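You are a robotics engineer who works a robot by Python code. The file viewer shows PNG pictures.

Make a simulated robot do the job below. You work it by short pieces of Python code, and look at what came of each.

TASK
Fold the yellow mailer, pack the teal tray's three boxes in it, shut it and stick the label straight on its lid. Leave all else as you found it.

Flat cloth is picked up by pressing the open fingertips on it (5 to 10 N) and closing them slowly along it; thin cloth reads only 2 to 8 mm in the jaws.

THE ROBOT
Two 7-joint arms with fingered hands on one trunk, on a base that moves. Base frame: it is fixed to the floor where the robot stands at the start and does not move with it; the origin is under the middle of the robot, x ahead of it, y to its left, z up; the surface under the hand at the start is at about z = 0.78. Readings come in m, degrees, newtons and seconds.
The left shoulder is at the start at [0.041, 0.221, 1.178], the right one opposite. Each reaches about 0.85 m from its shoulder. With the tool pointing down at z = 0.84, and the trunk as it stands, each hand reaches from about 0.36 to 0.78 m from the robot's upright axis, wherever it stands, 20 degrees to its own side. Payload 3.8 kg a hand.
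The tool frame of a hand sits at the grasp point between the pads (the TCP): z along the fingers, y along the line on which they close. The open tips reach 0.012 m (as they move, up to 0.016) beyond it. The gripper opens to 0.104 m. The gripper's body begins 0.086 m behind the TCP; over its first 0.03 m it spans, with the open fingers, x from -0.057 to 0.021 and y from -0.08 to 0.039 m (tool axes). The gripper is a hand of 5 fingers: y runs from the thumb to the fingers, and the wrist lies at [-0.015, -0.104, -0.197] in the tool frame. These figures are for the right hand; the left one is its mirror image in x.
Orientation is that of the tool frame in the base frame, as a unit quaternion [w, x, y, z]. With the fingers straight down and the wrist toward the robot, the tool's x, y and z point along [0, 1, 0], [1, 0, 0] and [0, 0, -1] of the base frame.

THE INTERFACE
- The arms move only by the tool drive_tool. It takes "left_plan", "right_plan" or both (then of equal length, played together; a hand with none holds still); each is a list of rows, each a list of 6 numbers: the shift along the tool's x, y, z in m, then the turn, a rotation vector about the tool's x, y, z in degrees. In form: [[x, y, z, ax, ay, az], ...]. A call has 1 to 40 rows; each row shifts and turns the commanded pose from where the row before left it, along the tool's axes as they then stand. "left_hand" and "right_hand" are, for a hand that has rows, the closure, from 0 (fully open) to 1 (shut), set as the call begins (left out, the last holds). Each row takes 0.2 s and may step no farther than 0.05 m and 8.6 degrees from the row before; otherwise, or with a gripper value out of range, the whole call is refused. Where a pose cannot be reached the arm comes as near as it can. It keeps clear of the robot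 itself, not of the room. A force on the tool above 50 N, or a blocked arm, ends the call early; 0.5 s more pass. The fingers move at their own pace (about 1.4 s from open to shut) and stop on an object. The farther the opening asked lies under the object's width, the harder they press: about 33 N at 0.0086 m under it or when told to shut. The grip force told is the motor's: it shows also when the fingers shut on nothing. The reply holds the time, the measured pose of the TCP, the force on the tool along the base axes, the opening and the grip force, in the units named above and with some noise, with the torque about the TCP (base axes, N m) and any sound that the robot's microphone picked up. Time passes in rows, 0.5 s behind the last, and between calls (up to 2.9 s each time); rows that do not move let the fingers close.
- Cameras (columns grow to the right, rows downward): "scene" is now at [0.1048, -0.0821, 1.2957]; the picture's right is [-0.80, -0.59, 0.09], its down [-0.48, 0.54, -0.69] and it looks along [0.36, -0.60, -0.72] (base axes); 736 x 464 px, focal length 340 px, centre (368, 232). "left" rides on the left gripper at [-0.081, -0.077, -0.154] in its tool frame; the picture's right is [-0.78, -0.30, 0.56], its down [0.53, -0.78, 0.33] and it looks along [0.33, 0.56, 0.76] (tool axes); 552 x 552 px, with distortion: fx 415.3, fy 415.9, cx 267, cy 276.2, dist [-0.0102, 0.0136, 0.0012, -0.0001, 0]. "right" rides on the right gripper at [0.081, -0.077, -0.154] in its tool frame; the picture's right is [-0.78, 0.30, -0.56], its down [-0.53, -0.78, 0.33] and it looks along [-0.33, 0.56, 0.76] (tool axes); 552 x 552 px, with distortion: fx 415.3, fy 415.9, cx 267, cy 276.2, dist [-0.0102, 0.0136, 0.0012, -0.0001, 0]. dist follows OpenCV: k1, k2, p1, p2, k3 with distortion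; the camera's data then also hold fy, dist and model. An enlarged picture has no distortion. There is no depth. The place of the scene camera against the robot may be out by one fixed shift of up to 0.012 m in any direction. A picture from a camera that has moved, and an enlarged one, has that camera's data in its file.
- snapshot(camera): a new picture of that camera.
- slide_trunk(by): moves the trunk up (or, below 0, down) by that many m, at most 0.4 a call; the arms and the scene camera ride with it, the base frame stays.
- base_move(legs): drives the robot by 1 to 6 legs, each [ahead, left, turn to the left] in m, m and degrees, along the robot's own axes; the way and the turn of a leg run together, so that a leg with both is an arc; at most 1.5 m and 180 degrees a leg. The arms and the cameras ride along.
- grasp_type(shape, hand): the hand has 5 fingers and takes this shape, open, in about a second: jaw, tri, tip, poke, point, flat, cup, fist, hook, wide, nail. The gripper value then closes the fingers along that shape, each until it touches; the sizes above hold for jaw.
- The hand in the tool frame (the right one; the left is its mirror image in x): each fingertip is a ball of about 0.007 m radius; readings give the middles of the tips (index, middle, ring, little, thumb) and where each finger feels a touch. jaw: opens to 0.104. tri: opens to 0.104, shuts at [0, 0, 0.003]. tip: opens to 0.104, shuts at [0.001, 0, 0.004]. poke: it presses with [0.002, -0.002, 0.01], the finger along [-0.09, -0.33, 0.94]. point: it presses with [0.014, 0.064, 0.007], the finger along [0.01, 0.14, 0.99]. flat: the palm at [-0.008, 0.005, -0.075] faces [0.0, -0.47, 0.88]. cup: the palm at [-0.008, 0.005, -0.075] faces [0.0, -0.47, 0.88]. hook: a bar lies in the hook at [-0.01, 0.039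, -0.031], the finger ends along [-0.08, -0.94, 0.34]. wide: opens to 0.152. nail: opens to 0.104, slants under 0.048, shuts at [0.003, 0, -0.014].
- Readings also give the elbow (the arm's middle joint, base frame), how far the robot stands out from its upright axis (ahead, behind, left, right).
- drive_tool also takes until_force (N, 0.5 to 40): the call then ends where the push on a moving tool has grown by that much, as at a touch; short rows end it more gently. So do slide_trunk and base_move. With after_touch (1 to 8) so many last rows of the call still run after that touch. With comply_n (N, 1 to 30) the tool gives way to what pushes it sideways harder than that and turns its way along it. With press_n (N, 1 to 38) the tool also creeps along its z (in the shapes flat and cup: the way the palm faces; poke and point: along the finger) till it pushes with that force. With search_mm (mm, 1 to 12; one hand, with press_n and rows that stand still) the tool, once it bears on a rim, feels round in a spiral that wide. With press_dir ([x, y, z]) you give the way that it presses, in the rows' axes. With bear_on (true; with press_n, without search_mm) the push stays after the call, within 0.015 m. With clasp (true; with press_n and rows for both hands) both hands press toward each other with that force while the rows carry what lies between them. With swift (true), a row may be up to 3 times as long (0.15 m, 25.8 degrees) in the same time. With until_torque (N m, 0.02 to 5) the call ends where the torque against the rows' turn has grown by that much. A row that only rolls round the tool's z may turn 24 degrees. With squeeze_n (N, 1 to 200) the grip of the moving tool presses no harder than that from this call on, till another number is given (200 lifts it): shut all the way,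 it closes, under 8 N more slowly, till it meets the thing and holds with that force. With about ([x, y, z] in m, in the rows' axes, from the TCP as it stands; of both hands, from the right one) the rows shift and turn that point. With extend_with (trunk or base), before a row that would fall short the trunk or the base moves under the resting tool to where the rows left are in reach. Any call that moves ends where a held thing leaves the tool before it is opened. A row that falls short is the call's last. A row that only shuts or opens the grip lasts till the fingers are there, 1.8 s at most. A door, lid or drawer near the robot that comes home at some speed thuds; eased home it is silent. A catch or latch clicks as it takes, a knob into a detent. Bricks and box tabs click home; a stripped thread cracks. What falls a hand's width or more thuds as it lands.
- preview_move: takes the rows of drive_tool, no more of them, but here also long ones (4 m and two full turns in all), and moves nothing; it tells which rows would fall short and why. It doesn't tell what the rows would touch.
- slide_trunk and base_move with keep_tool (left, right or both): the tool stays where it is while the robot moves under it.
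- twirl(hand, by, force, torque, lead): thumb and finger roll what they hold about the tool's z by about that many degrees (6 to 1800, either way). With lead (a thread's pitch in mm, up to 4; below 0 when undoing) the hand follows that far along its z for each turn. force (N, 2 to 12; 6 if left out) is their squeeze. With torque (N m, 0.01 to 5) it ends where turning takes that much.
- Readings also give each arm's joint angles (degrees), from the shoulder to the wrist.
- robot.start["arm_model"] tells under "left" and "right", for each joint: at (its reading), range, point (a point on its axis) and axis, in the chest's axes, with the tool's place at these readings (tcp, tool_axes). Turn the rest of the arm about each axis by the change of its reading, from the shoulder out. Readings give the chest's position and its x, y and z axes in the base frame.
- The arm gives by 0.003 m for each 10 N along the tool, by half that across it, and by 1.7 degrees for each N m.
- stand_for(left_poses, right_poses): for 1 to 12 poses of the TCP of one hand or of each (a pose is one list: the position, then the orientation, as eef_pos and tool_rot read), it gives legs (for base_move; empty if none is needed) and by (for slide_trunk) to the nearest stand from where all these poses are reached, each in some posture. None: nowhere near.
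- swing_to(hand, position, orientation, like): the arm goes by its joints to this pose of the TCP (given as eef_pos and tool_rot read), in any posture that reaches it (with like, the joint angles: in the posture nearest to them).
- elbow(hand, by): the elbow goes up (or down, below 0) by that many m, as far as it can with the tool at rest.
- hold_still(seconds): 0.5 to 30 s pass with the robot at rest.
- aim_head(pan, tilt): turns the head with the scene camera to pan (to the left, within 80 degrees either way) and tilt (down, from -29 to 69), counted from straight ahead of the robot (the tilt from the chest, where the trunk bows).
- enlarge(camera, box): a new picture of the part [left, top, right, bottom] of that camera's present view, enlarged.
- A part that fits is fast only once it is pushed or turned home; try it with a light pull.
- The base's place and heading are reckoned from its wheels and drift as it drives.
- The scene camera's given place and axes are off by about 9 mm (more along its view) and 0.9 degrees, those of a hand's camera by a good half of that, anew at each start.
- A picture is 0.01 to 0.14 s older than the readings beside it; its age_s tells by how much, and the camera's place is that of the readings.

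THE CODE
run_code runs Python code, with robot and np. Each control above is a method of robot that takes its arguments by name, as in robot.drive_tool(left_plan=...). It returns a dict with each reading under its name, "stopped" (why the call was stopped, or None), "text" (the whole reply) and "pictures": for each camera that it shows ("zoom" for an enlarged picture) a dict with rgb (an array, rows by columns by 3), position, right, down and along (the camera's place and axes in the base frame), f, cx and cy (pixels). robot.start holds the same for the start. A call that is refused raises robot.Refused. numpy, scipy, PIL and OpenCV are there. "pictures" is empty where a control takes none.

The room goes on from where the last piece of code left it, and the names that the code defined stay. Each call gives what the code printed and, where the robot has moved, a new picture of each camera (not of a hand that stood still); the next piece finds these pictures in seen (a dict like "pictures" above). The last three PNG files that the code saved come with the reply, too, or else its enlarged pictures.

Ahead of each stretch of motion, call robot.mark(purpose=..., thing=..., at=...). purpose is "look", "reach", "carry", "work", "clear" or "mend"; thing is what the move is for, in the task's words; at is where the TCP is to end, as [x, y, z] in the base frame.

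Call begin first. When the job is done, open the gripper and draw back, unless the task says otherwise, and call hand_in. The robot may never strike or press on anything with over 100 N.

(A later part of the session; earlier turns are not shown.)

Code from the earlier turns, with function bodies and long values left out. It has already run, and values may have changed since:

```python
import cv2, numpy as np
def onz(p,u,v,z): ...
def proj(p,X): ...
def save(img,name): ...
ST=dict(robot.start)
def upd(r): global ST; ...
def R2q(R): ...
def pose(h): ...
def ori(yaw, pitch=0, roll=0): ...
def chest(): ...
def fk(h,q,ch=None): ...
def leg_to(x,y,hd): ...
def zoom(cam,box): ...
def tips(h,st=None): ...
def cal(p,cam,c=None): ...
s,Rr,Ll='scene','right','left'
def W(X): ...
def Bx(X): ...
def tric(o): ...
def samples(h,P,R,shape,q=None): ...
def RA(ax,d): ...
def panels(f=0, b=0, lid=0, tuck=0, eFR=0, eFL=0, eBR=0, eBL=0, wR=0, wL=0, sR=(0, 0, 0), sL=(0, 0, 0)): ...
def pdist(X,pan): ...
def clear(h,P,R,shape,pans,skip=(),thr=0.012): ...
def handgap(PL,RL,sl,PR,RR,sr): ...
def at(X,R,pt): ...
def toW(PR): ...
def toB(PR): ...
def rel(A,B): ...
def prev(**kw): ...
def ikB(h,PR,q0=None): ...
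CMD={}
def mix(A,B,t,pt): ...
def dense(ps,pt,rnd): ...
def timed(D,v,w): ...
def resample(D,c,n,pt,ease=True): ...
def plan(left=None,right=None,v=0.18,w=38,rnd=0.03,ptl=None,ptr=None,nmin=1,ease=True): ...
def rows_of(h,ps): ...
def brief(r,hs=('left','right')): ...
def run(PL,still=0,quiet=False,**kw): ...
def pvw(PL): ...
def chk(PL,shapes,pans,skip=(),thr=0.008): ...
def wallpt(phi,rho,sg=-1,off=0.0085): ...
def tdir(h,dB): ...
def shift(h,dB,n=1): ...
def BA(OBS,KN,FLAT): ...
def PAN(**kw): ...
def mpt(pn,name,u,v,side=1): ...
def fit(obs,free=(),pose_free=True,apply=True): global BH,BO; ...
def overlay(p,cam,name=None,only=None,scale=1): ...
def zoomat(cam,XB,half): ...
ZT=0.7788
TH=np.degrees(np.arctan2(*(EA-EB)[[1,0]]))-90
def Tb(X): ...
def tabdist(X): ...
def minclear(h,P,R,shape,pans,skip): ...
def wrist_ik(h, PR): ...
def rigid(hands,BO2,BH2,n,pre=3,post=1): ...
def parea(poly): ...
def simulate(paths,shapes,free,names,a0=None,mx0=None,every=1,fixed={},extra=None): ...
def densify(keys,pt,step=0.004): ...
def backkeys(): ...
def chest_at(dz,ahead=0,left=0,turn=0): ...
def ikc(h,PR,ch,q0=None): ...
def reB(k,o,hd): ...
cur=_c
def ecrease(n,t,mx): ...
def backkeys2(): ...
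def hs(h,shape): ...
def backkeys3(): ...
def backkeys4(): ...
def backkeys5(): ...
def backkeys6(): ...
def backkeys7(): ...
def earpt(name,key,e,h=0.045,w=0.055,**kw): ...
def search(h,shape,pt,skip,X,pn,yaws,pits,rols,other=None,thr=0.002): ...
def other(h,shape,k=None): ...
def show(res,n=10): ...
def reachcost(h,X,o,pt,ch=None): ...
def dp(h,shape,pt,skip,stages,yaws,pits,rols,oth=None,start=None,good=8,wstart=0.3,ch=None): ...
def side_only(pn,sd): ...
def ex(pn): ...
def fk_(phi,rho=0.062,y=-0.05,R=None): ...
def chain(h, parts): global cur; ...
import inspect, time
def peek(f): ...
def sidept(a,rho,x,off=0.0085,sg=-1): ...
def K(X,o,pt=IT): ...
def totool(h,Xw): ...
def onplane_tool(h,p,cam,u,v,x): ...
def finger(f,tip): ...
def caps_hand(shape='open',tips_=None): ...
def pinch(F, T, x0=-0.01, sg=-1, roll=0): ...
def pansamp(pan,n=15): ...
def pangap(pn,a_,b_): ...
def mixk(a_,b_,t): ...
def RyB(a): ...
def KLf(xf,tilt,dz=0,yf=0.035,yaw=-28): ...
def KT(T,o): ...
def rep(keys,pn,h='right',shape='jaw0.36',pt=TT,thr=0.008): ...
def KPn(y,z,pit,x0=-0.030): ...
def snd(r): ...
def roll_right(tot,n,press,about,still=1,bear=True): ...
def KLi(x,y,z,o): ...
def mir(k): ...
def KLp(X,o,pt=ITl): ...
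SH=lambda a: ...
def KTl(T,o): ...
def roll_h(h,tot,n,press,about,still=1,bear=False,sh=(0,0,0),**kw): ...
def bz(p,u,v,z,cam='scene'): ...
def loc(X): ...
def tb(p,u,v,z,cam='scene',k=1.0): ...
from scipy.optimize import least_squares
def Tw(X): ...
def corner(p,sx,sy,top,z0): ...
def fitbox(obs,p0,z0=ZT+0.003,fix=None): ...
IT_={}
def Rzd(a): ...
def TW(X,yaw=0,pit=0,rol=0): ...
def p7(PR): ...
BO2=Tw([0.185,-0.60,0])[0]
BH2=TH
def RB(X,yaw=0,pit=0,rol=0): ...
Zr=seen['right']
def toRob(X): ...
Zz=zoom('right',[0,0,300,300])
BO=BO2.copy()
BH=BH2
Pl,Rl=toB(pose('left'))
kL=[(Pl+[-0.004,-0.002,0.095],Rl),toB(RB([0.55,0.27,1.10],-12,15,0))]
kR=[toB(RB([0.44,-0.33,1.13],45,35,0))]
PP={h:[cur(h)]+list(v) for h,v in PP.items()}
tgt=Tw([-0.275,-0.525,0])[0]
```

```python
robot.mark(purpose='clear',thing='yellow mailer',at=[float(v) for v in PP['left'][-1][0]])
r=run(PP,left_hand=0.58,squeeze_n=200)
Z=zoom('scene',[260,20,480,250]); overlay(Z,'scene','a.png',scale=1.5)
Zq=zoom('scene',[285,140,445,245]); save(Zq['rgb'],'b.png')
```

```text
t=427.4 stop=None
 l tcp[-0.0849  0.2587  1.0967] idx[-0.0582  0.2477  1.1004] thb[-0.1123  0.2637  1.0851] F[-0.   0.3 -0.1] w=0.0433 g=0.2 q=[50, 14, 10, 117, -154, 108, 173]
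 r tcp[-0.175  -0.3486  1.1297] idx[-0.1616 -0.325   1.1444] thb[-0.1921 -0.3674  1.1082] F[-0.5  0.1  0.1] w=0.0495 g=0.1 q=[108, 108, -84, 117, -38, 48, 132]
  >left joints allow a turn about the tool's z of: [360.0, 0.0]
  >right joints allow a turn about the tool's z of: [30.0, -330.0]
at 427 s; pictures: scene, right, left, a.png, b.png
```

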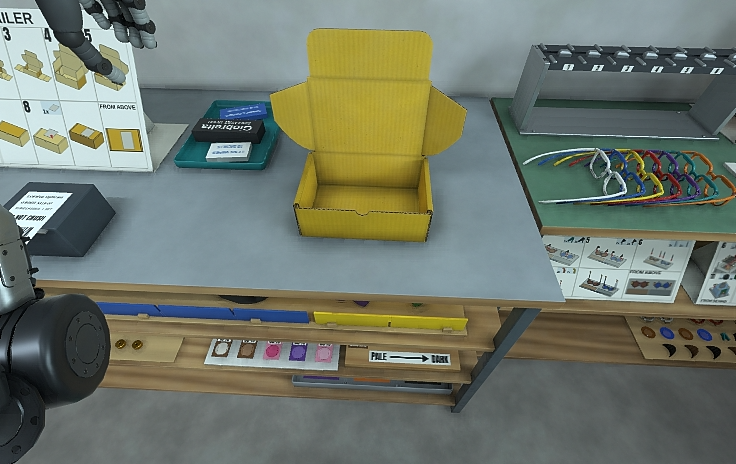

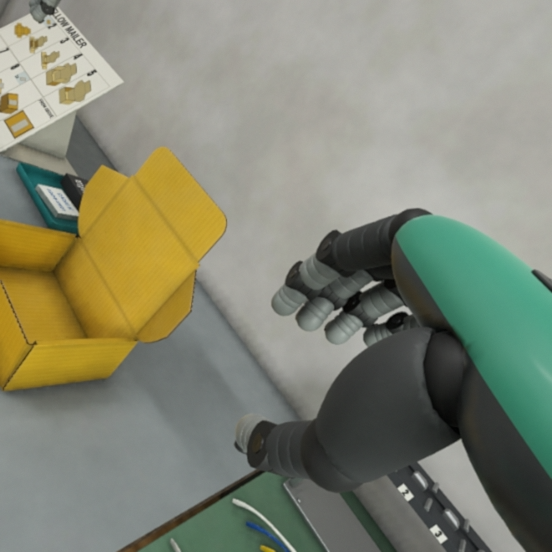

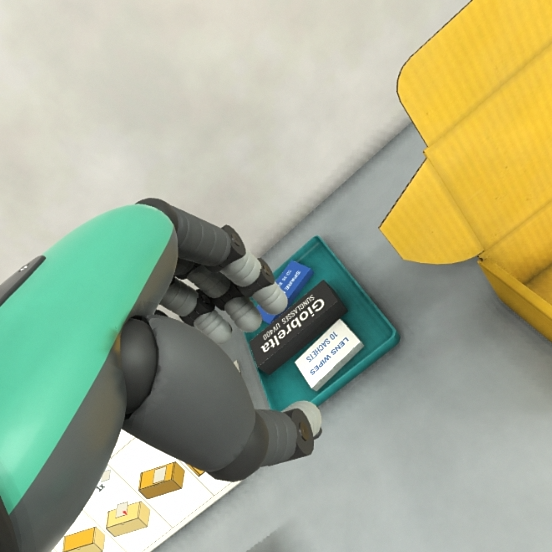

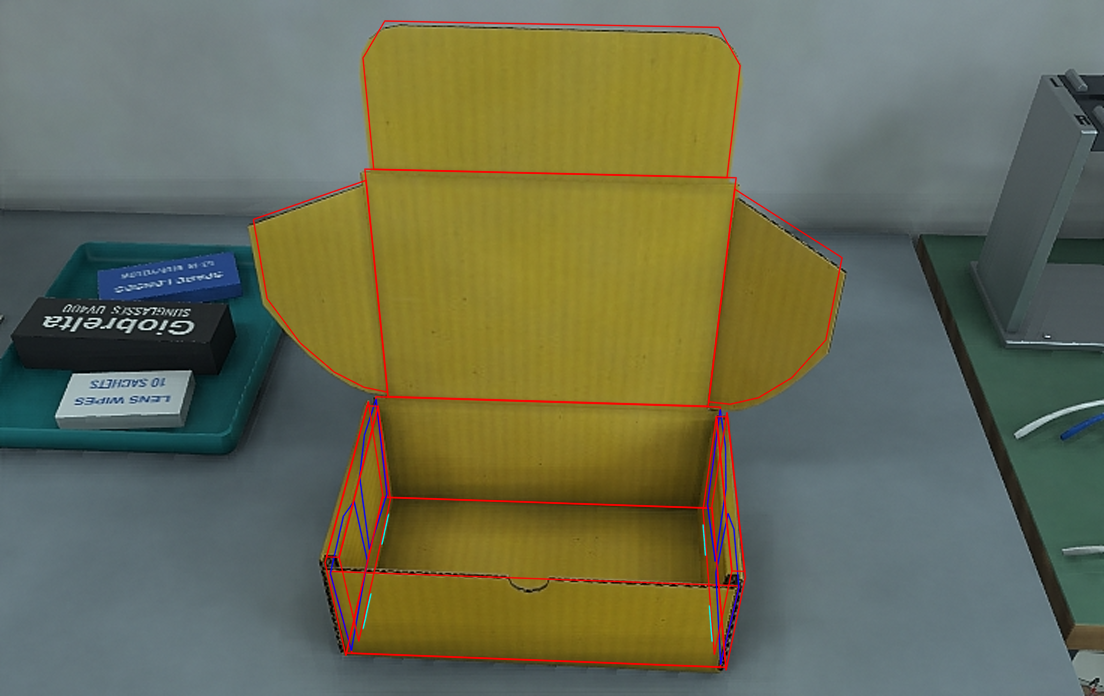

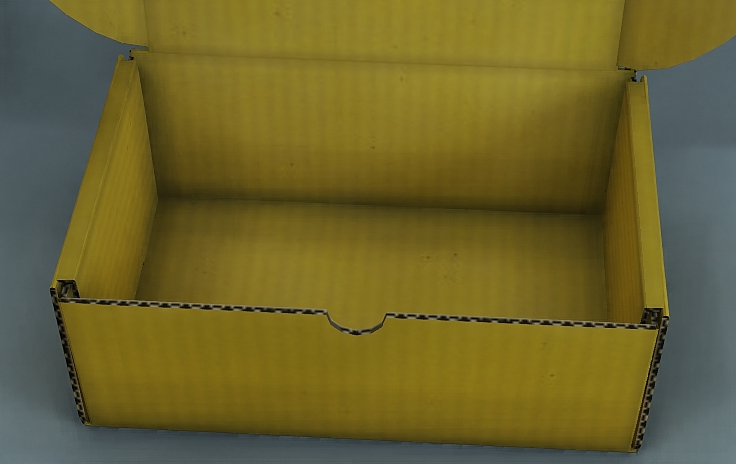

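```python
L1=zoom('left',[235,230,410,405]); save(cv2.resize(L1['rgb'],None,fx=1.8,fy=1.8,interpolation=cv2.INTER_CUBIC),'a.png')
T2=zoom('scene',[168,92,298,176]); save(cv2.resize(T2['rgb'],None,fx=1.5,fy=1.5,interpolation=cv2.INTER_CUBIC),'b.png')
print('stand',tb(seen['scene'],152,170,ZT),tb(seen['scene'],188,124,ZT),[tb(seen['scene'],130,12,z) for z in (1.05,1.1)])
```

```text
stand [ 0.2872 -0.1218  0.7788] [ 0.4741 -0.1274  0.7788] [array([ 0.4048, -0.157 ,  1.05  ]), array([ 0.236 , -0.2715,  1.1   ])]
at 427 s; pictures: a.png, b.png
```

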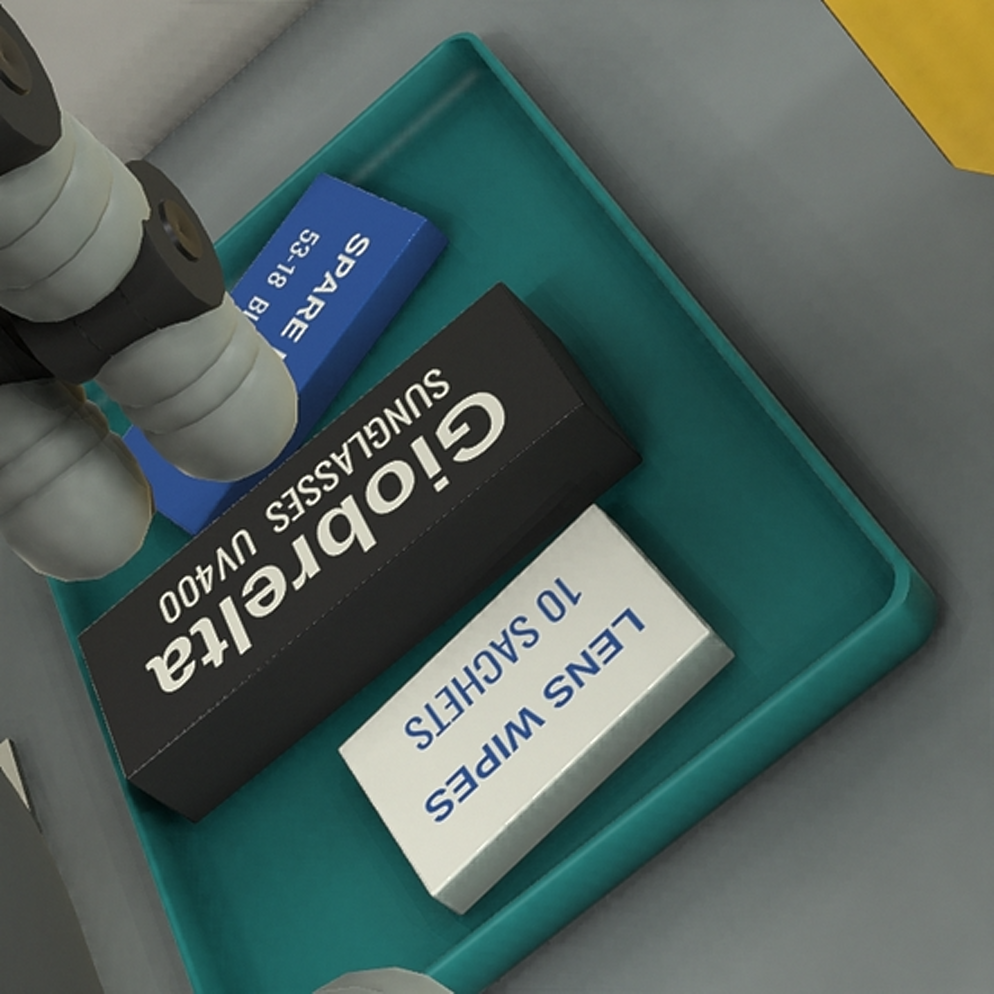

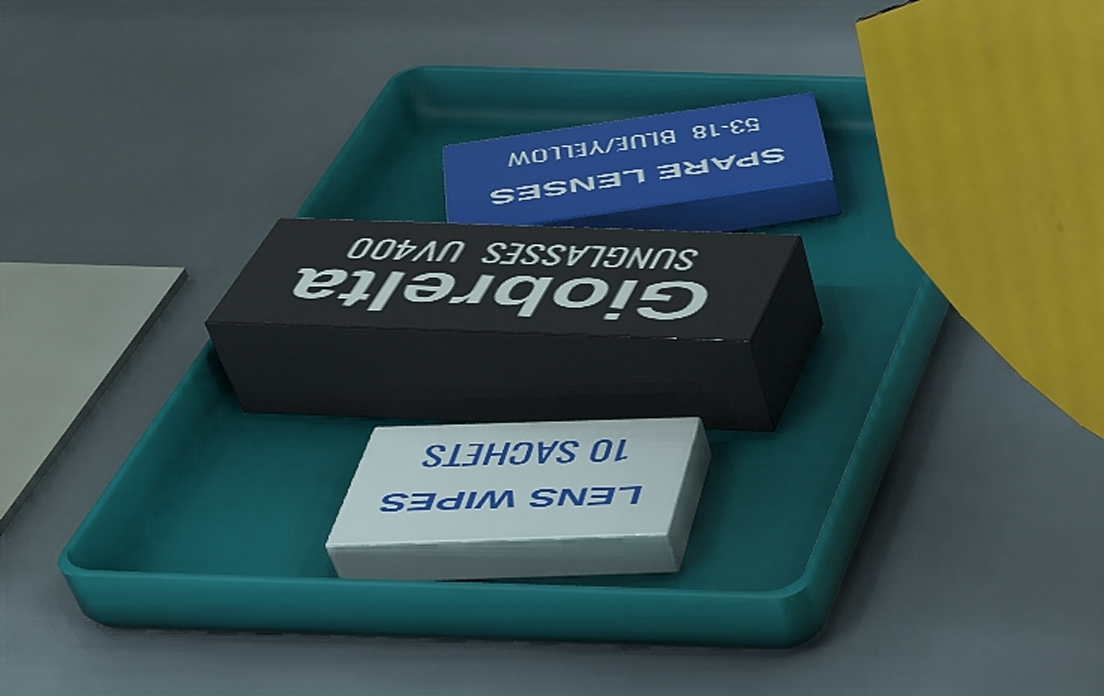

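```python
def fitbox(obs,p0,z0=None,fix=None):
    def res(p):
        out=[]; zz=p[6] if z0 is None else z0
        for pic,cam,u,v,sx,sy,top in obs:
            X=Tw(corner(p[:6],sx,sy,top,zz))[0]; c=cal(pic,cam)
            q=np.ravel(proj(c,X)); d=np.linalg.norm(X-np.array(c['position']))*1000/pic['f']; out+=[(q[0]-u)*d,(q[1]-v)*d]
        if fix: out+=[(p[i]-v)*1e4 for i,v in fix.items()]
        return out
    r_=least_squares(res,list(p0)[:6]+[ZT+0.003]); return r_.x,np.round(np.abs(r_.fun).max(),2)
k=1.5;m=1.8
def S_(pic,cam,k,L): return [(pic,cam,u/k,v/k,*c) for u,v,*c in L]
OB={'black':S_(T2,s,k,[(205,322,-1,1,1),(279,218,1,1,1),(801,236,1,-1,1),(751,340,-1,-1,1),(243,411,-1,1,0),(823,324,1,-1,0),(774,431,-1,-1,0)])+S_(L1,Ll,m,[(501,281,1,-1,1),(584,404,-1,-1,1),(641,460,-1,-1,0),(128,776,-1,1,1),(77,637,1,1,1),(197,821,-1,1,0)]),
'white':S_(T2,s,k,[(326,547,-1,1,1),(373,427,1,1,1),(701,417,1,-1,1),(670,536,-1,-1,1),(679,571,-1,-1,0),(339,579,-1,1,0),(711,453,1,-1,0)])+S_(L1,Ll,m,[(338,748,1,1,1),(594,504,1,-1,1),(711,629,-1,-1,1),(734,654,-1,-1,0),(434,894,-1,1,1),(461,914,-1,1,0)]),
'blue':S_(T2,s,k,[(443,145,1,1,1),(813,93,1,-1,1),(834,180,-1,-1,1),(841,214,-1,-1,0)])+S_(L1,Ll,m,[(323,173,1,-1,1),(426,218,-1,-1,1),(446,240,-1,-1,0),(194,534,-1,1,1)])}
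for n,o in OB.items():
    IT_[n],e=fitbox(o,IT_[n]); print(n,np.round(IT_[n],4),e)
for a_,b_ in [((906,566),(808,590)),((470,35),(1030-25,84))]:
    X,e=tric([(L1,Ll,a_[0]/m,a_[1]/m),(T2,s,b_[0]/k,b_[1]/k)]); print('rim',np.round(Tb(X[None])[0],4),e)
X,e=tric([(seen['right'],Rr,122,82),(seen['scene'],s,130,12)]); print('stand corner?',Tb(X[None]),e)
X,e=tric([(seen['right'],Rr,66,-10),(seen['scene'],s,130,12)]); print(Tb(X[None]),e)
```

```text
black [ 0.4117 -0.2615 -0.5484  0.1537  0.0548  0.0287  0.7867] 2.38
white [ 0.3398 -0.2821  6.1903  0.0895  0.0542  0.0111  0.7875] 2.62
blue [ 0.5078 -0.265  19.5436  0.1142  0.0567  0.0108  0.7857] 3.15
rim [ 0.2984 -0.3722  0.7977] [np.float64(0.0007392607708942373), np.float64(0.0007392607708941604)]
rim [ 0.5501 -0.372   0.8013] [np.float64(0.0033528968870913597), np.float64(0.0033528968870915428)]
stand corner? [[ 0.4021 -0.1586  1.0493]] [np.float64(0.001434575559553309), np.float64(0.0014345755595533537)]
[[ 0.1416 -0.3384  1.1387]] [np.float64(0.010281443627770049), np.float64(0.0102814436277701)]
at 427 s; pictures: none, as the robot has not moved
```

```python
kT=RB([0.62,0.27,1.06],0,8,0)
for q0 in ([70,20,-30,80,20,-95,20],[75,45,-55,75,30,-85,50],[60,14,0,90,10,-100,0]):
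    q,e,ea=ikB('left',toB(kT),np.array(q0,float)); print(q,e,ea)
    qn=np.array(ST['left_joint angles'])
    X,rr,nm=hs('left','jaw0.58'); worst=9; pts=[]
    for t in np.linspace(0,1,11):
        o=fk('left',qn+(q-qn)*t); P_,R_=o[0],o[1]
        A=Bx(P_+X@R_.T); d=min((pdist(A,p_)-rr).min() for p_ in PAN().values())
        Tt=Tb(P_+X@R_.T); i=np.argmax(Tt[:,0]); pts.append((np.round(Tb(P_[None])[0],2).tolist(),round(float(d),3),round(float(Tt[:,1].max()),2)))
    for p_ in pts[::2]: print('   ',p_)
```

```text
[ 59.  30. -15.  98.  31. -95.  16.] 0.0 0.0
    ([0.1, -0.34, 1.1], 0.21, -0.29)
    ([0.14, -0.45, 1.24], 0.223, -0.31)
    ([0.11, -0.45, 1.39], 0.342, -0.32)
    ([0.16, -0.34, 1.42], 0.344, -0.28)
    ([0.25, -0.29, 1.26], 0.264, -0.24)
    ([0.18, -0.35, 1.06], 0.136, -0.3)
[ 75.  52. -45.  98.  53. -80.  33.] 0.0 0.0
    ([0.1, -0.34, 1.1], 0.21, -0.29)
    ([0.12, -0.49, 1.23], 0.224, -0.33)
    ([0.08, -0.54, 1.37], 0.332, -0.35)
    ([0.14, -0.47, 1.42], 0.337, -0.36)
    ([0.25, -0.39, 1.28], 0.215, -0.33)
    ([0.17, -0.34, 1.06], 0.137, -0.3)
[  57.   12.    1.   98.   12. -101.    1.] 0.0 0.0
    ([0.1, -0.34, 1.1], 0.21, -0.29)
    ([0.15, -0.44, 1.25], 0.229, -0.3)
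    ([0.12, -0.4, 1.41], 0.339, -0.31)
    ([0.16, -0.26, 1.41], 0.335, -0.22)
    ([0.23, -0.23, 1.24], 0.286, -0.18)
    ([0.18, -0.34, 1.07], 0.145, -0.29)
at 427 s; pictures: none, as the robot has not moved
```

```python
robot.mark(purpose='reach',thing='black sunglasses box in the teal tray',at=[float(v) for v in Tw([0.415,-0.26,ZT+0.025])[0]])
try:
    r=robot.swing_to(hand='left',position=[float(v) for v in kT[0]],orientation=[float(v) for v in R2q(kT[1])],like=[66,40,-28,98,42,-88,25]); upd(r); CMD.clear(); brief(r)
except robot.Refused as e: print('refused',e)
```

```text
t=433.1 stop=None
 l tcp[-0.0089  0.2598  1.0604] idx[0.0199 0.2549 1.0602] thb[-0.038   0.2587  1.0528] F[0.3 0.6 0.1] w=0.0432 g=0.1 q=[74, 51, -43, 97, 52, -81, 32]
 r tcp[-0.1755 -0.349   1.1297] idx[-0.1621 -0.3254  1.1444] thb[-0.1926 -0.3678  1.1082] F[-0.5  0.   0.1] w=0.0495 g=0.2 q=[107, 108, -83, 117, -38, 48, 131]
at 433 s; pictures: scene, left
```

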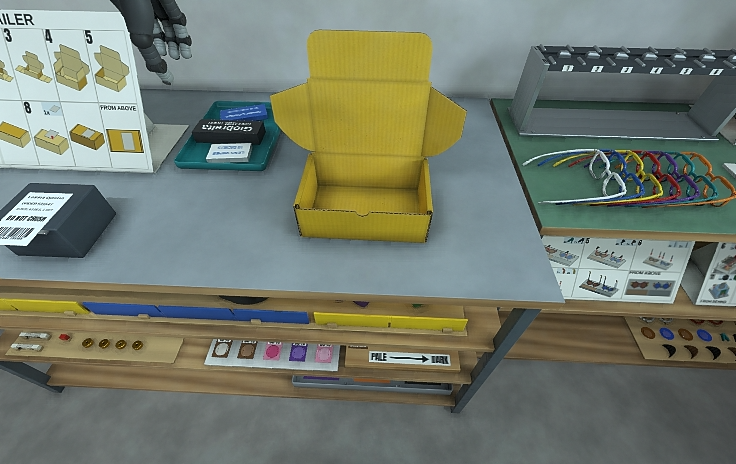

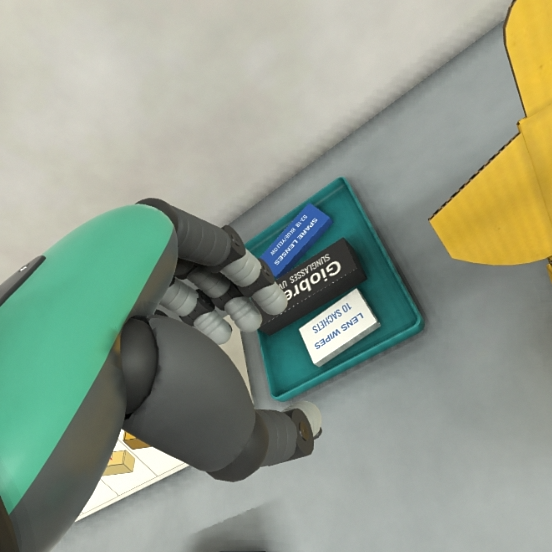

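```python
L2=zoom('left',[235,165,435,405])
tgt=Tw([-0.272,-0.525,0])[0]
r=robot.base_move(legs=[[float(v) for v in leg_to(tgt[0],tgt[1],TH)]]); upd(r); CMD.clear(); brief(r)
print(Tb(np.array([[*ST['robot x, y, heading'][:2],0]])), ST['robot x, y, heading'][2]-TH, Tb(np.array([ST['left_elbow']])))
```

```text
t=435.3 stop=None
 l tcp[0.1638 0.3495 1.0609] idx[0.1925 0.3439 1.0608] thb[0.1347 0.3491 1.0532] F[-0.6 -0.6 -0.8] w=0.0432 g=0.0 q=[74, 51, -43, 98, 52, -81, 32]
 r tcp[-0.0136 -0.2545  1.1315] idx[ 0.0004 -0.2313  1.1462] thb[-0.031  -0.2729  1.11  ] F[-0.   0.1 -0.1] w=0.0495 g=0.1 q=[107, 108, -83, 117, -38, 48, 131]
[[-0.2686 -0.5212  0.    ]] 0.4751783505833842 [[-0.0293 -0.0901  1.0889]]
at 435 s; pictures: scene, right, left, 494_zoom.png
```

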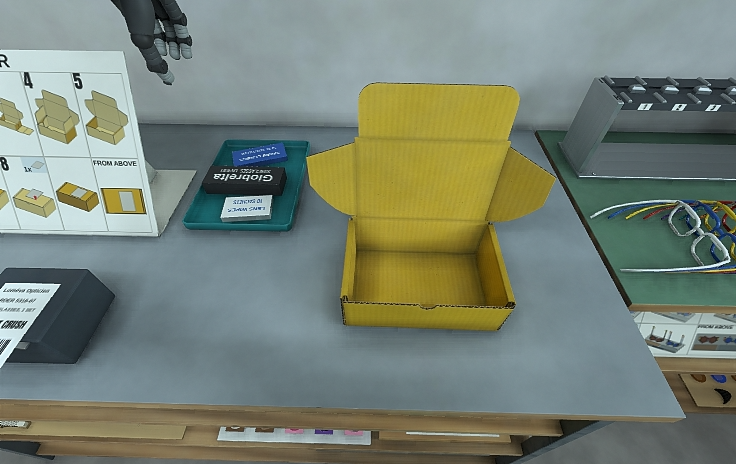

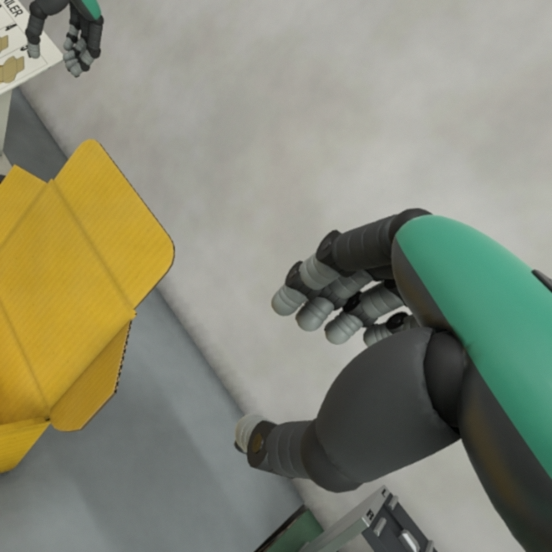

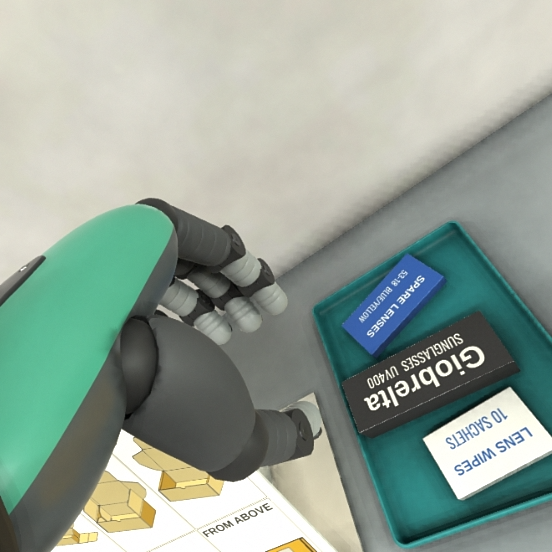

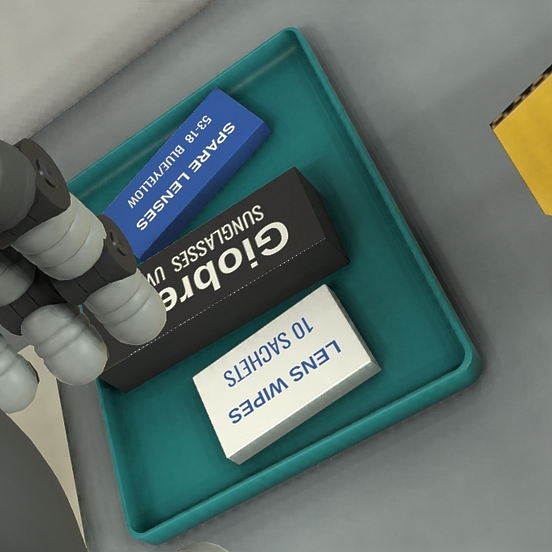

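```python
L3=zoom('left',[300,235,552,510]); save(cv2.resize(L3['rgb'],None,fx=1.8,fy=1.8,interpolation=cv2.INTER_CUBIC),'a.png')
T3=zoom('scene',[170,135,325,235]); save(cv2.resize(T3['rgb'],None,fx=1.5,fy=1.5,interpolation=cv2.INTER_CUBIC),'b.png')
M3=zoom('scene',[290,75,570,340]); overlay(M3,'scene','c.png',scale=1.6)
```

```text
at 435 s; pictures: a.png, b.png, c.png
```

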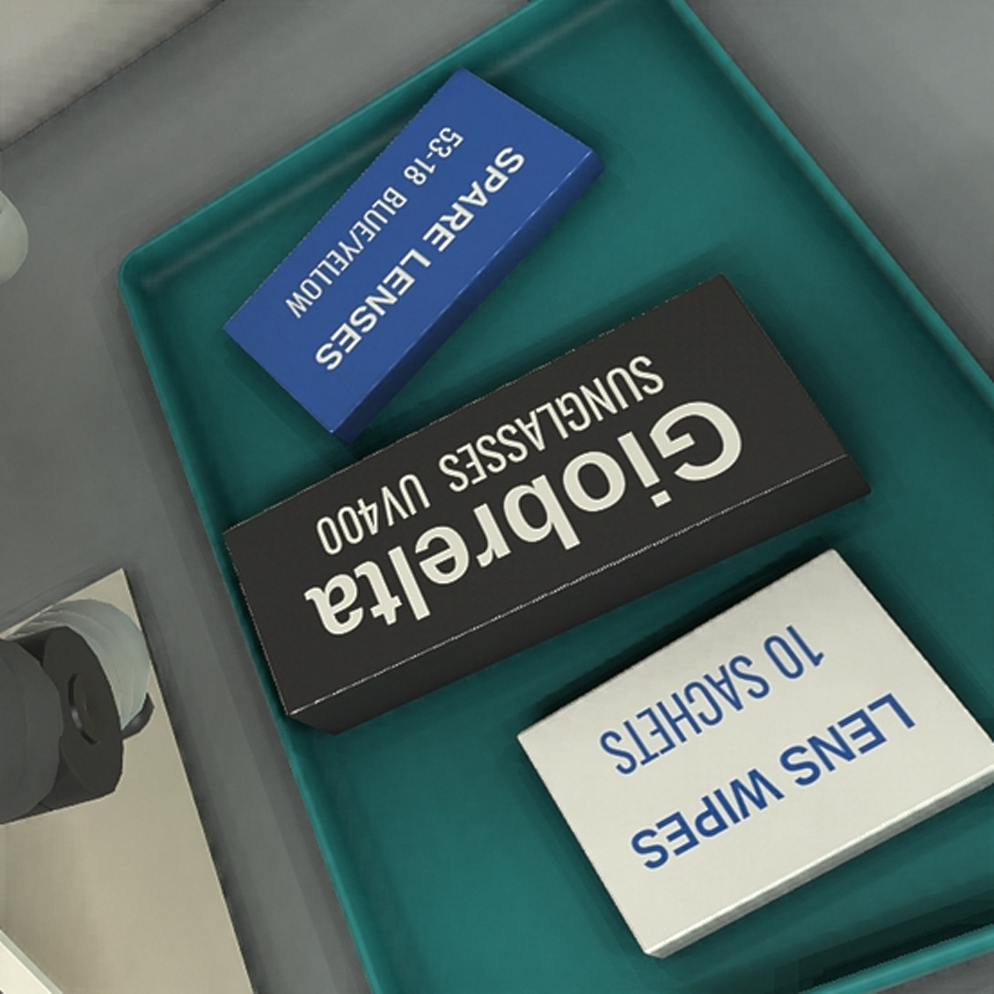

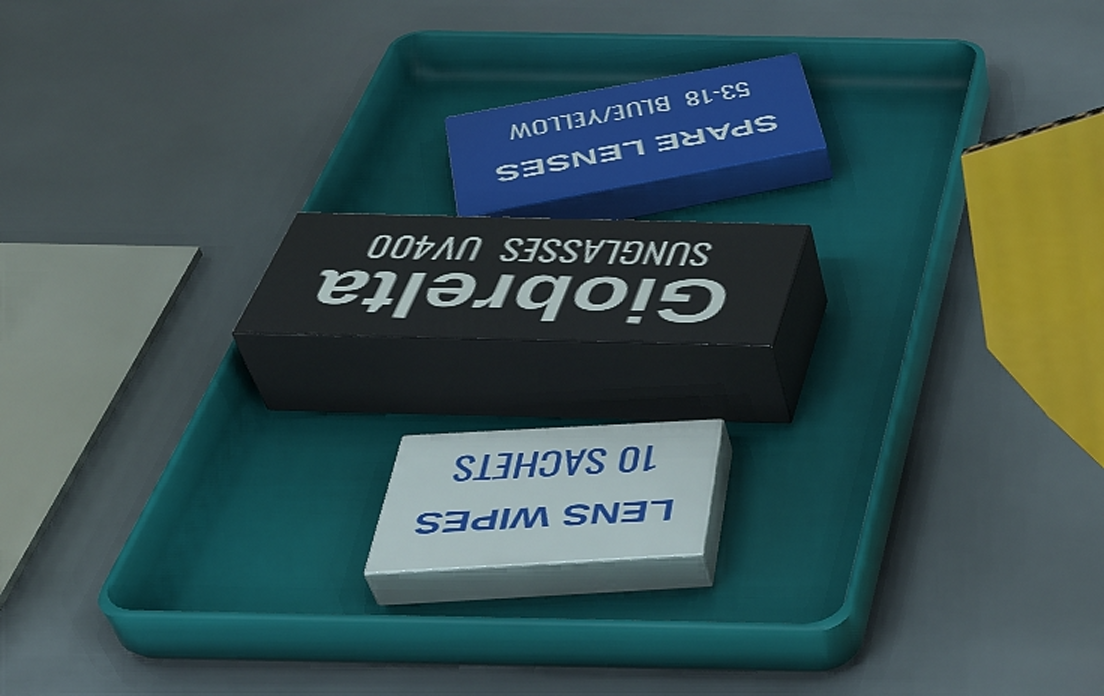

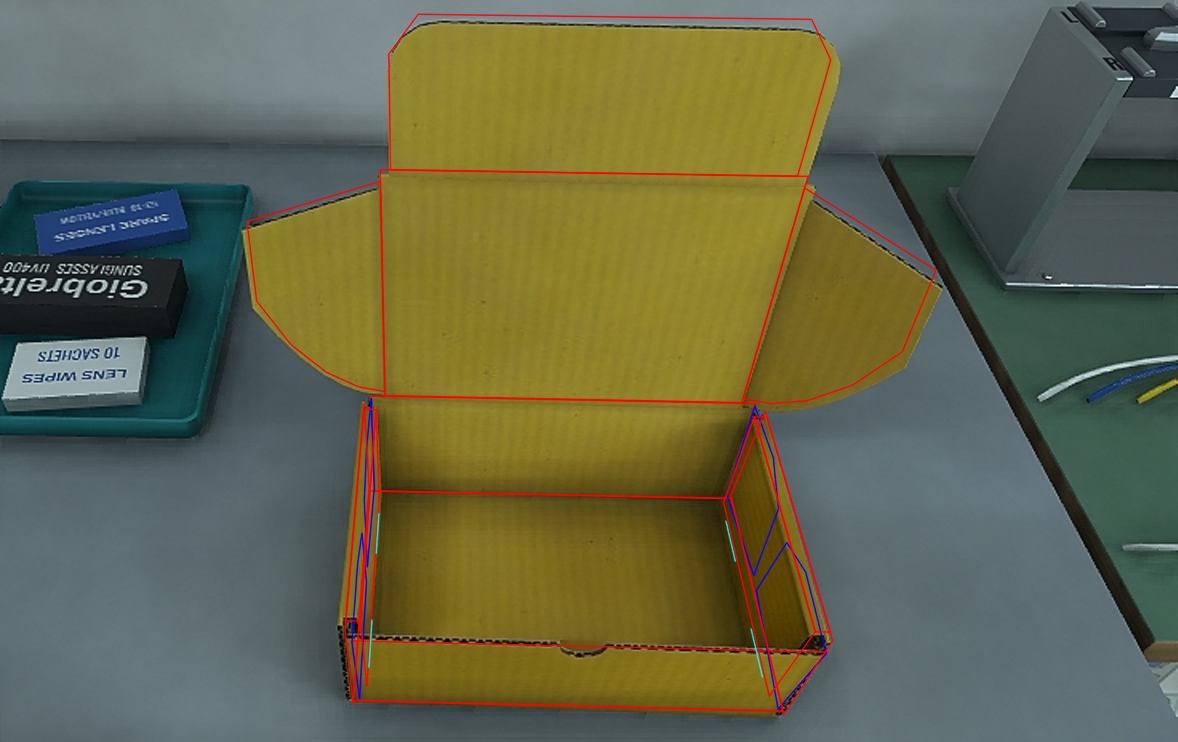

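```python
OB={'black':S_(T3,s,k,[(232,333,-1,1,1),(297,212,1,1,1),(811,225,1,-1,1),(773,344,-1,-1,1),(266,409,-1,1,0),(828,299,1,-1,0),(792,422,-1,-1,0)])+S_(L3,Ll,m,[(723,273,1,-1,1),(848,454,-1,-1,1),(872,493,-1,-1,0),(288,713,-1,1,1),(223,534,1,1,1),(336,736,-1,1,0)]),
'white':S_(T3,s,k,[(364,574,-1,1,1),(401,435,1,1,1),(724,419,1,-1,1),(703,556,-1,-1,1),(712,586,-1,-1,0),(378,605,-1,1,0),(732,449,1,-1,0)])+S_(L3,Ll,m,[(517,735,1,1,1),(833,548,1,-1,1),(646,952,-1,1,1),(663,958,-1,1,0)]),
'blue':S_(T3,s,k,[(445,117,1,1,1),(798,53,1,-1,1),(826,149,-1,-1,1),(832,179,-1,-1,0)])+S_(L3,Ll,m,[(461,68,1,-1,1),(595,152,-1,-1,1),(605,171,-1,-1,0),(332,433,-1,1,1),(222,326,1,1,1),(348,446,-1,1,0)])}
for n,o in OB.items():
    IT_[n],e=fitbox(o,IT_[n]); print(n,np.round(IT_[n],4),e)
    a_,e=fitbox([x for x in o if x[1]=='left'],IT_[n],z0=ZT+0.003); print('  left only',np.round(a_,4),e)
X,e=tric([(L3,Ll,124/m,262/m),(T3,s,404/k,35/k)]); print('rim fl',np.round(Tb(X[None])[0],4),e)
zr=X[2]
print([tb(T3,u,v,zr,k=1.5) for u,v in ((470,620),(680,36))],[tb(L3,u,v,zr,'left',k=1.8) for u,v in ((900,962),(330,130),(150,360))])
k_=1.6
obs=[(M3,s,349/k_,633/k_,('front',0.111,0.0778,0)),(M3,s,823/k_,650/k_,('front',-0.111,0.0778,0)),(M3,s,348/k_,699/k_,('outL',-0.0735,0,0)),(M3,s,781/k_,714/k_,('outR',-0.0735,0,0)),(M3,s,340/k_,626/k_,('outL',-0.0735,0.0785,0)),(M3,s,830/k_,643/k_,('outR',-0.0735,0.0785,0)),(M3,s,368/k_,399/k_,('back',0.111,0.0778,1)),(M3,s,757/k_,408/k_,('back',-0.111,0.0778,1)),
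(M3,s,380/k_,173/k_,('lid',0.103,0.139,1)),(M3,s,815/k_,185/k_,('lid',-0.103,0.139,1)),(M3,s,242/k_,230/k_,('wingL',0.11,0.068,1)),(M3,s,943/k_,288/k_,('wingR',0.11,0.068,1)),(M3,s,906/k_,367/k_,('wingR',0.063,0.068,1))]
fit(obs,free=('f','b','lid','wR','wL')); print(Tb(W(np.array([[0,0,ZT]]))),BH-TH)
```

```text
black [ 0.4161 -0.2597 -0.3424  0.1543  0.055   0.0292  0.7859] 1.09
  left only [ 0.4167 -0.2587 -0.3156  0.1551  0.0548  0.0317  0.7818] 0.36
white [ 0.344  -0.2805  6.3781  0.0897  0.0543  0.0121  0.7862] 0.6
  left only [ 0.3443 -0.2797  6.3255  0.09    0.0544  0.0147  0.7818] 0.16
blue [ 0.5111 -0.2636 20.0519  0.1146  0.0559  0.0119  0.7848] 0.98
  left only [ 0.5125 -0.2627 20.1254  0.115   0.0561  0.0121  0.7818] 0.37
rim fl [ 0.5576 -0.1767  0.8013] [np.float64(8.39107968770947e-06), np.float64(8.391079687678876e-06)]
[array([ 0.294 , -0.274 ,  0.8013]), array([ 0.5596, -0.2692,  0.8013])] [array([ 0.2942, -0.2872,  0.8013]), array([ 0.5592, -0.2615,  0.8013]), array([ 0.5173, -0.1735,  0.8013])]
moved [0.4 0.7] turn -0.76 {'f': 85.7, 'b': 85.7, 'lid': -1.4, 'wR': 33.5, 'wL': 2.7} res mm [0.5 0.1 0.9 1.  0.9 0.8 1.5 1.2 1.9 1.  1.1 1.6 1.2]
[[ 0.1854 -0.5993  0.7788]] -0.7630630867071488
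at 435 s; pictures: none, as the robot has not moved
```

```python
def TB(X,yaw=0,pit=0,rol=0): return toB(TW(X,yaw,pit,rol))
g=IT_['black']; gx,gy,ga=g[0],g[1]-0.003,g[2]
keys=[TB([gx,gy,0.875],ga),TB([gx,gy,0.808],ga)]
PP=plan(left=keys,v=0.16,w=30,rnd=0.03); txt=pvw(PP); print(txt)
if 'every row is in reach' in txt:
    robot.mark(purpose='reach',thing='black sunglasses box',at=[float(v) for v in PP['left'][-1][0]])
    r=run(PP,left_hand=0.35)
    print(Tb(pose('left')[0][None]),Tb(np.array([ST['left_elbow']])))
```

```text
11 rows: every row is in reach
t=438.5 stop=None
 l tcp[0.2312 0.3414 0.8078] idx[0.272  0.3364 0.8042] thb[0.1881 0.3405 0.8047] F[-0.7  0.1  1.7] w=0.0685 g=0.1 q=[63, 33, -53, 64, 44, -56, 24]
  >left_touch: [-, -, -, -, [-0.004, -0.0478, 0.0111]]
  >left joints allow a turn about the tool's z of: [50.0, -70.0]
[[ 0.4212 -0.261   0.8078]] [[-0.0013 -0.1561  1.0194]]
at 439 s; pictures: scene, left
```

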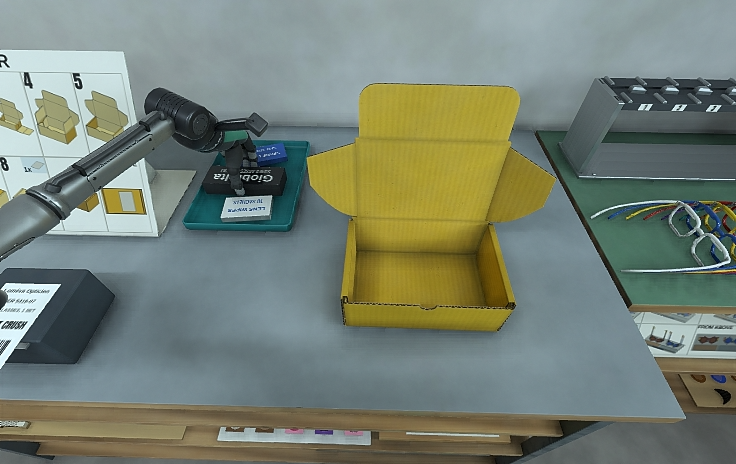

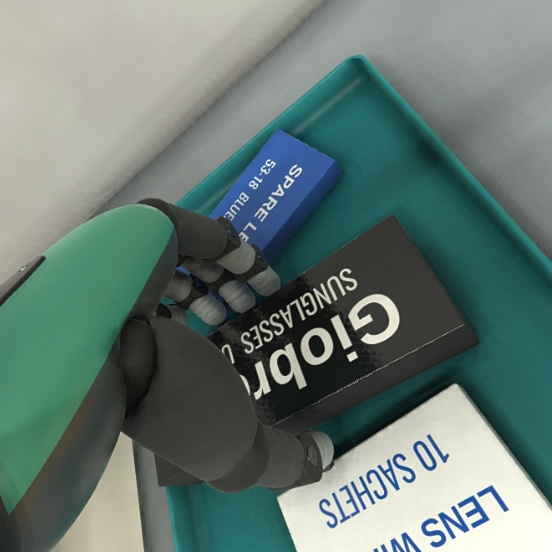

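```python
Lc_=seen['left']
print([tb(Lc_,u,v,0.815,'left') for u,v in ((392,215),(465,318))],[tb(Lc_,u,v,0.798,'left') for u,v in ((456,383),(277,495))],[tb(Lc_,u,v,0.797,'left') for u,v in ((279,129),(338,160))])
CMD.clear()
xm=np.mean([tb(Lc_,u,v,0.815,'left')[0] for u,v in ((392,215),(465,318))])
Pn=Tb(pose('left')[0][None])[0]
robot.mark(purpose='carry',thing='black sunglasses box',at=[float(v) for v in W(np.array([-0.004,0,0.806]))])
r=run(plan(left=[TB([xm,Pn[1],0.8095],ga)],v=0.02,nmin=2),still=4,left_hand=1.0,squeeze_n=10)
print(ST['left_fingertips'])
```

```text
[array([ 0.4441, -0.3368,  0.815 ]), array([ 0.3914, -0.338 ,  0.815 ])] [array([ 0.377 , -0.3222,  0.798 ]), array([ 0.368 , -0.2333,  0.798 ])] [array([ 0.5566, -0.309 ,  0.797 ]), array([ 0.505 , -0.3291,  0.797 ])]
t=440.2 stop=None
 l tcp[0.2262 0.3415 0.8072] idx[0.255  0.3356 0.8031] thb[0.1896 0.3399 0.8042] F[ 0.7 -0.5  0.8] w=0.0484 g=10.2 q=[62, 34, -53, 65, 43, -56, 25]
  >left_mean force: [0.03, -0.03, 0.95]
  >left_touch: [[-0.0063, 0.024, 0.0035], [0.0105, 0.0226, 0.0041], [0.0272, 0.0219, 0.0013], -, [-0.0001, -0.0323, 0.0031]]
  >right_mean force: [0.06, -0.24, 0.07]
  >left joints allow a turn about the tool's z of: [50.0, -80.0]
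[[-0.0062, 0.0288, 0.004], [0.0111, 0.0285, 0.0038], [0.0281, 0.0275, 0.0014], [0.0428, 0.0251, -0.0118], [-0.0012, -0.0366, 0.0031]]
at 440 s; pictures: scene, left
```

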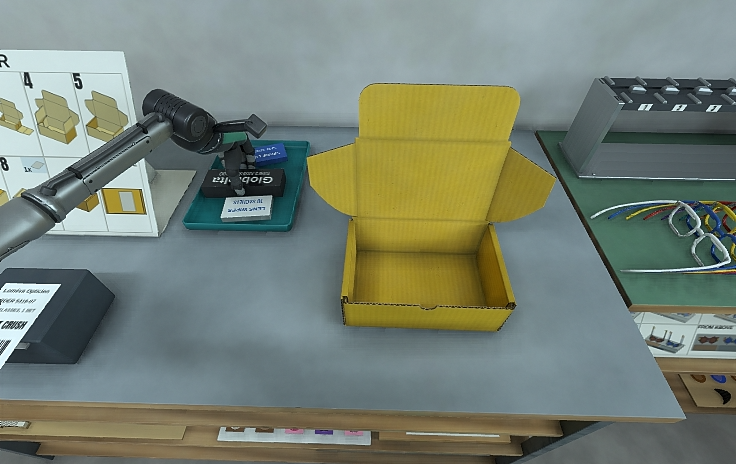

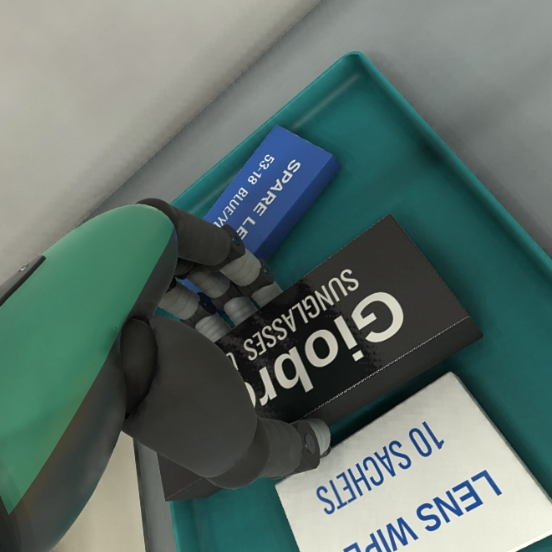

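```python
def carry_keys(start,zc,xt,yaw0):
    return [TB([start[0],start[1],zc-0.03],yaw0),TB([start[0]-0.05,start[1],zc],yaw0*0.8),TB([0.19,-0.30,zc],0),(np.array([xt-0.006,0.17,zc]),ori(0)),(np.array([xt,0.0,zc-0.008]),ori(0))]
Pn=Tb(pose('left')[0][None])[0]
keys=carry_keys(Pn,0.912,-0.002,ga)
PP=plan(left=keys,v=0.2,w=30,rnd=0.05)
print(chk(PP,{'left':'jaw0.45','right':'jaw0.52'},PAN(),thr=0.02))
def itemgap(PP,dims,off):
    L,Wd,H=dims; g_=np.array([[x,y,z] for x in np.linspace(-L/2,L/2,9) for y in (-Wd/2,Wd/2) for z in (0,-H)])+off
    return min((min(float(pdist(toB(k)[0]+g_@toB(k)[1].T,p_).min()) for p_ in PAN().values()),i) for i,k in enumerate(PP['left']))
print(itemgap(PP,(0.155,0.055,0.03),np.array([0.003,-0.0045,0.022])))
txt=pvw(PP); print(txt)
if 'every row is in reach' in txt:
    r=run(PP); print(Tb(np.array([ST['left_elbow']])))
```

```text
near: {} gap: (152, 'cam', 'i3', 16)
(0.023866101910638718, 14)
17 rows: every row is in reach
t=444.1 stop=None
 l tcp[-0.0079 -0.0009  0.9018] idx[ 0.019  -0.0071  0.8971] thb[-0.0457 -0.0011  0.8984] F[-0.7 -0.2 -1.3] w=0.0461 g=9.9 q=[63, 10, -70, 109, 22, -104, 73]
  >left_touch: [[-0.0063, 0.0231, 0.0044], [0.0107, 0.0218, 0.0045], [0.0266, 0.0208, 0.0005], -, [0.0001, -0.0332, 0.0035]]
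  >left joints allow a turn about the tool's z of: [230.0, -100.0]
[[ 0.0266 -0.278   0.992 ]]
at 444 s; pictures: scene, left
```

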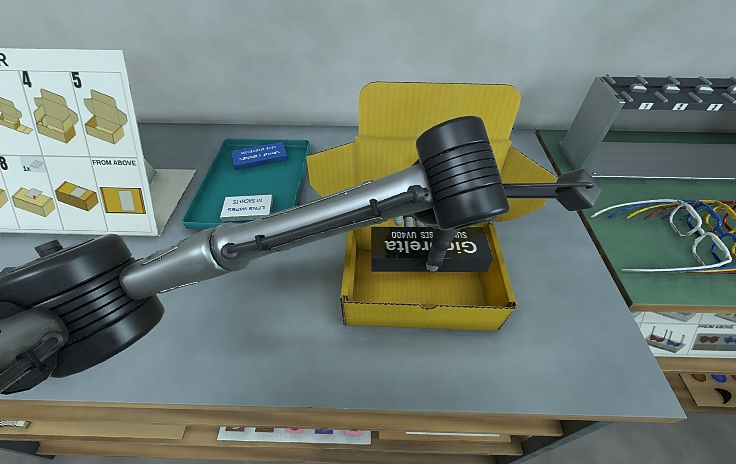

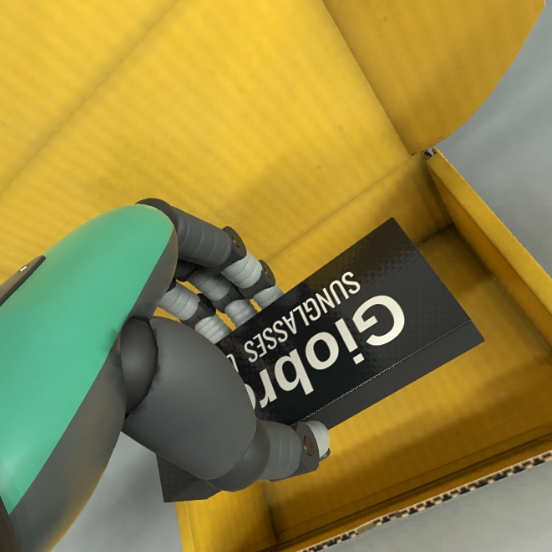

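```python
CMD.clear()
r=run(plan(left=[(np.array([-0.001,-0.002,0.813]),ori(0))],v=0.1)); CMD.clear()
r=robot.drive_tool(left_plan=[[0,0,0.004,0,0,0]]*5,until_force=2.5); upd(r); brief(r); CMD.clear()
```

```text
t=446.0 stop=None
 l tcp[ 0.0011 -0.0017  0.8148] idx[ 0.0281 -0.0078  0.8102] thb[-0.0367 -0.0022  0.8114] F[-0.1  0.4 -1.6] w=0.0461 g=10.0 q=[57, 12, -75, 102, 16, -93, 76]
  >left_touch: [[-0.0061, 0.0234, 0.0046], [0.011, 0.0214, 0.004], [0.027, 0.021, 0.0005], -, [-0.0006, -0.0325, 0.0026]]
  >left joints allow a turn about the tool's z of: [190.0, -40.0]
t=447.2 stop=stopped in row 4 (left hand): the force on the tool changed by as much as was asked; the commanded pose now lies on the row's line, as far along as the tool got
 l tcp[ 0.0012 -0.0013  0.8082] idx[ 0.0283 -0.0074  0.8036] thb[-0.0366 -0.0018  0.8047] F[0.3 1.1 0.7] w=0.0461 g=10.1 q=[57, 12, -77, 101, 15, -91, 76]
 r tcp[-0.0104 -0.2556  1.1304] idx[ 0.0033 -0.2322  1.1451] thb[-0.0277 -0.2742  1.1089] F[-0.2  0.2  0. ] w=0.0495 g=0.1 q=[107, 108, -83, 117, -38, 48, 131]
  >left_touch: [[-0.0054, 0.0229, 0.0044], [0.0107, 0.0217, 0.0043], [0.0267, 0.0204, -0.0005], -, [0.0001, -0.0327, 0.0028]]
  >left joints allow a turn about the tool's z of: [190.0, -40.0]
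  >stopped in row 4 (left hand): the force on the tool changed by as much as was asked; the commanded pose now lies on the row's line, as far along as the tool got
at 447 s; pictures: scene, left
```

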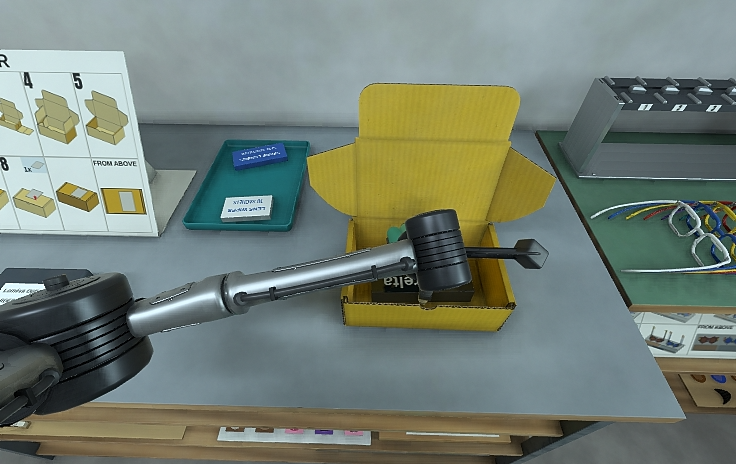

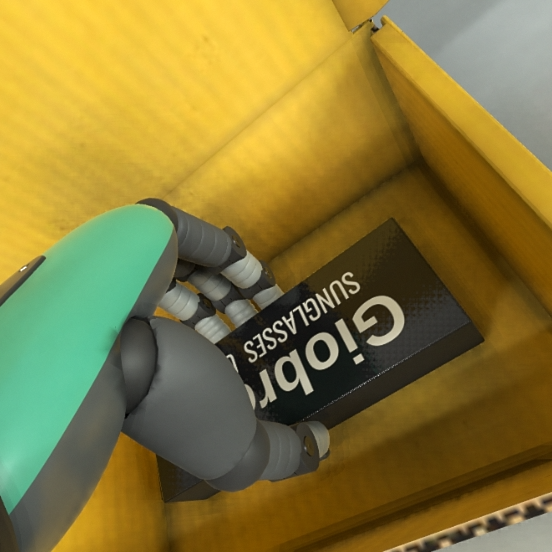

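```python
Pl,Rl=toB(pose('left'))
g=IT_['white']; wx,wy,wa=g[0]+0.002,g[1]-0.003,g[2]
keys=[(np.array([Pl[0]-0.002,Pl[1],0.875]),ori(0)),(np.array([-0.008,0.06,0.895]),ori(0)),(np.array([-0.008,0.20,0.893]),ori(1)),TB([0.24,-0.288,0.875],wa*0.7),TB([wx-0.003,wy,0.835],wa)]
PP=plan(left=keys,v=0.2,w=30,rnd=0.04); PP['left']=[cur('left')]+PP['left']
print(chk({'left':PP['left'][3:]},{'left':'jaw0.34','right':'jaw0.52'},PAN(),thr=0.016)); txt=pvw(PP); print(txt)
if 'every row is in reach' in txt:
    robot.mark(purpose='reach',thing='white lens wipes box',at=[float(v) for v in Tw([wx,wy,0.795])[0]])
    r=run(PP,left_hand=0.34); CMD.clear(); print(Tb(pose('left')[0][None]),Tb(np.array([ST['left_elbow']])))
```

```text
near: {} gap: (178, 'cam', 'i3', 0)
16 rows: every row is in reach
t=451.8 stop=None
 l tcp[0.1524 0.3161 0.836 ] idx[0.1935 0.3147 0.8323] thb[0.1094 0.3105 0.8331] F[-0.8 -0.2 -0.1] w=0.0692 g=0.0 q=[58, 46, -56, 93, 37, -67, 48]
  >left joints allow a turn about the tool's z of: [110.0, -110.0]
[[ 0.342  -0.2853  0.836 ]] [[-0.0431 -0.1064  1.0237]]
at 452 s; pictures: scene, left
```

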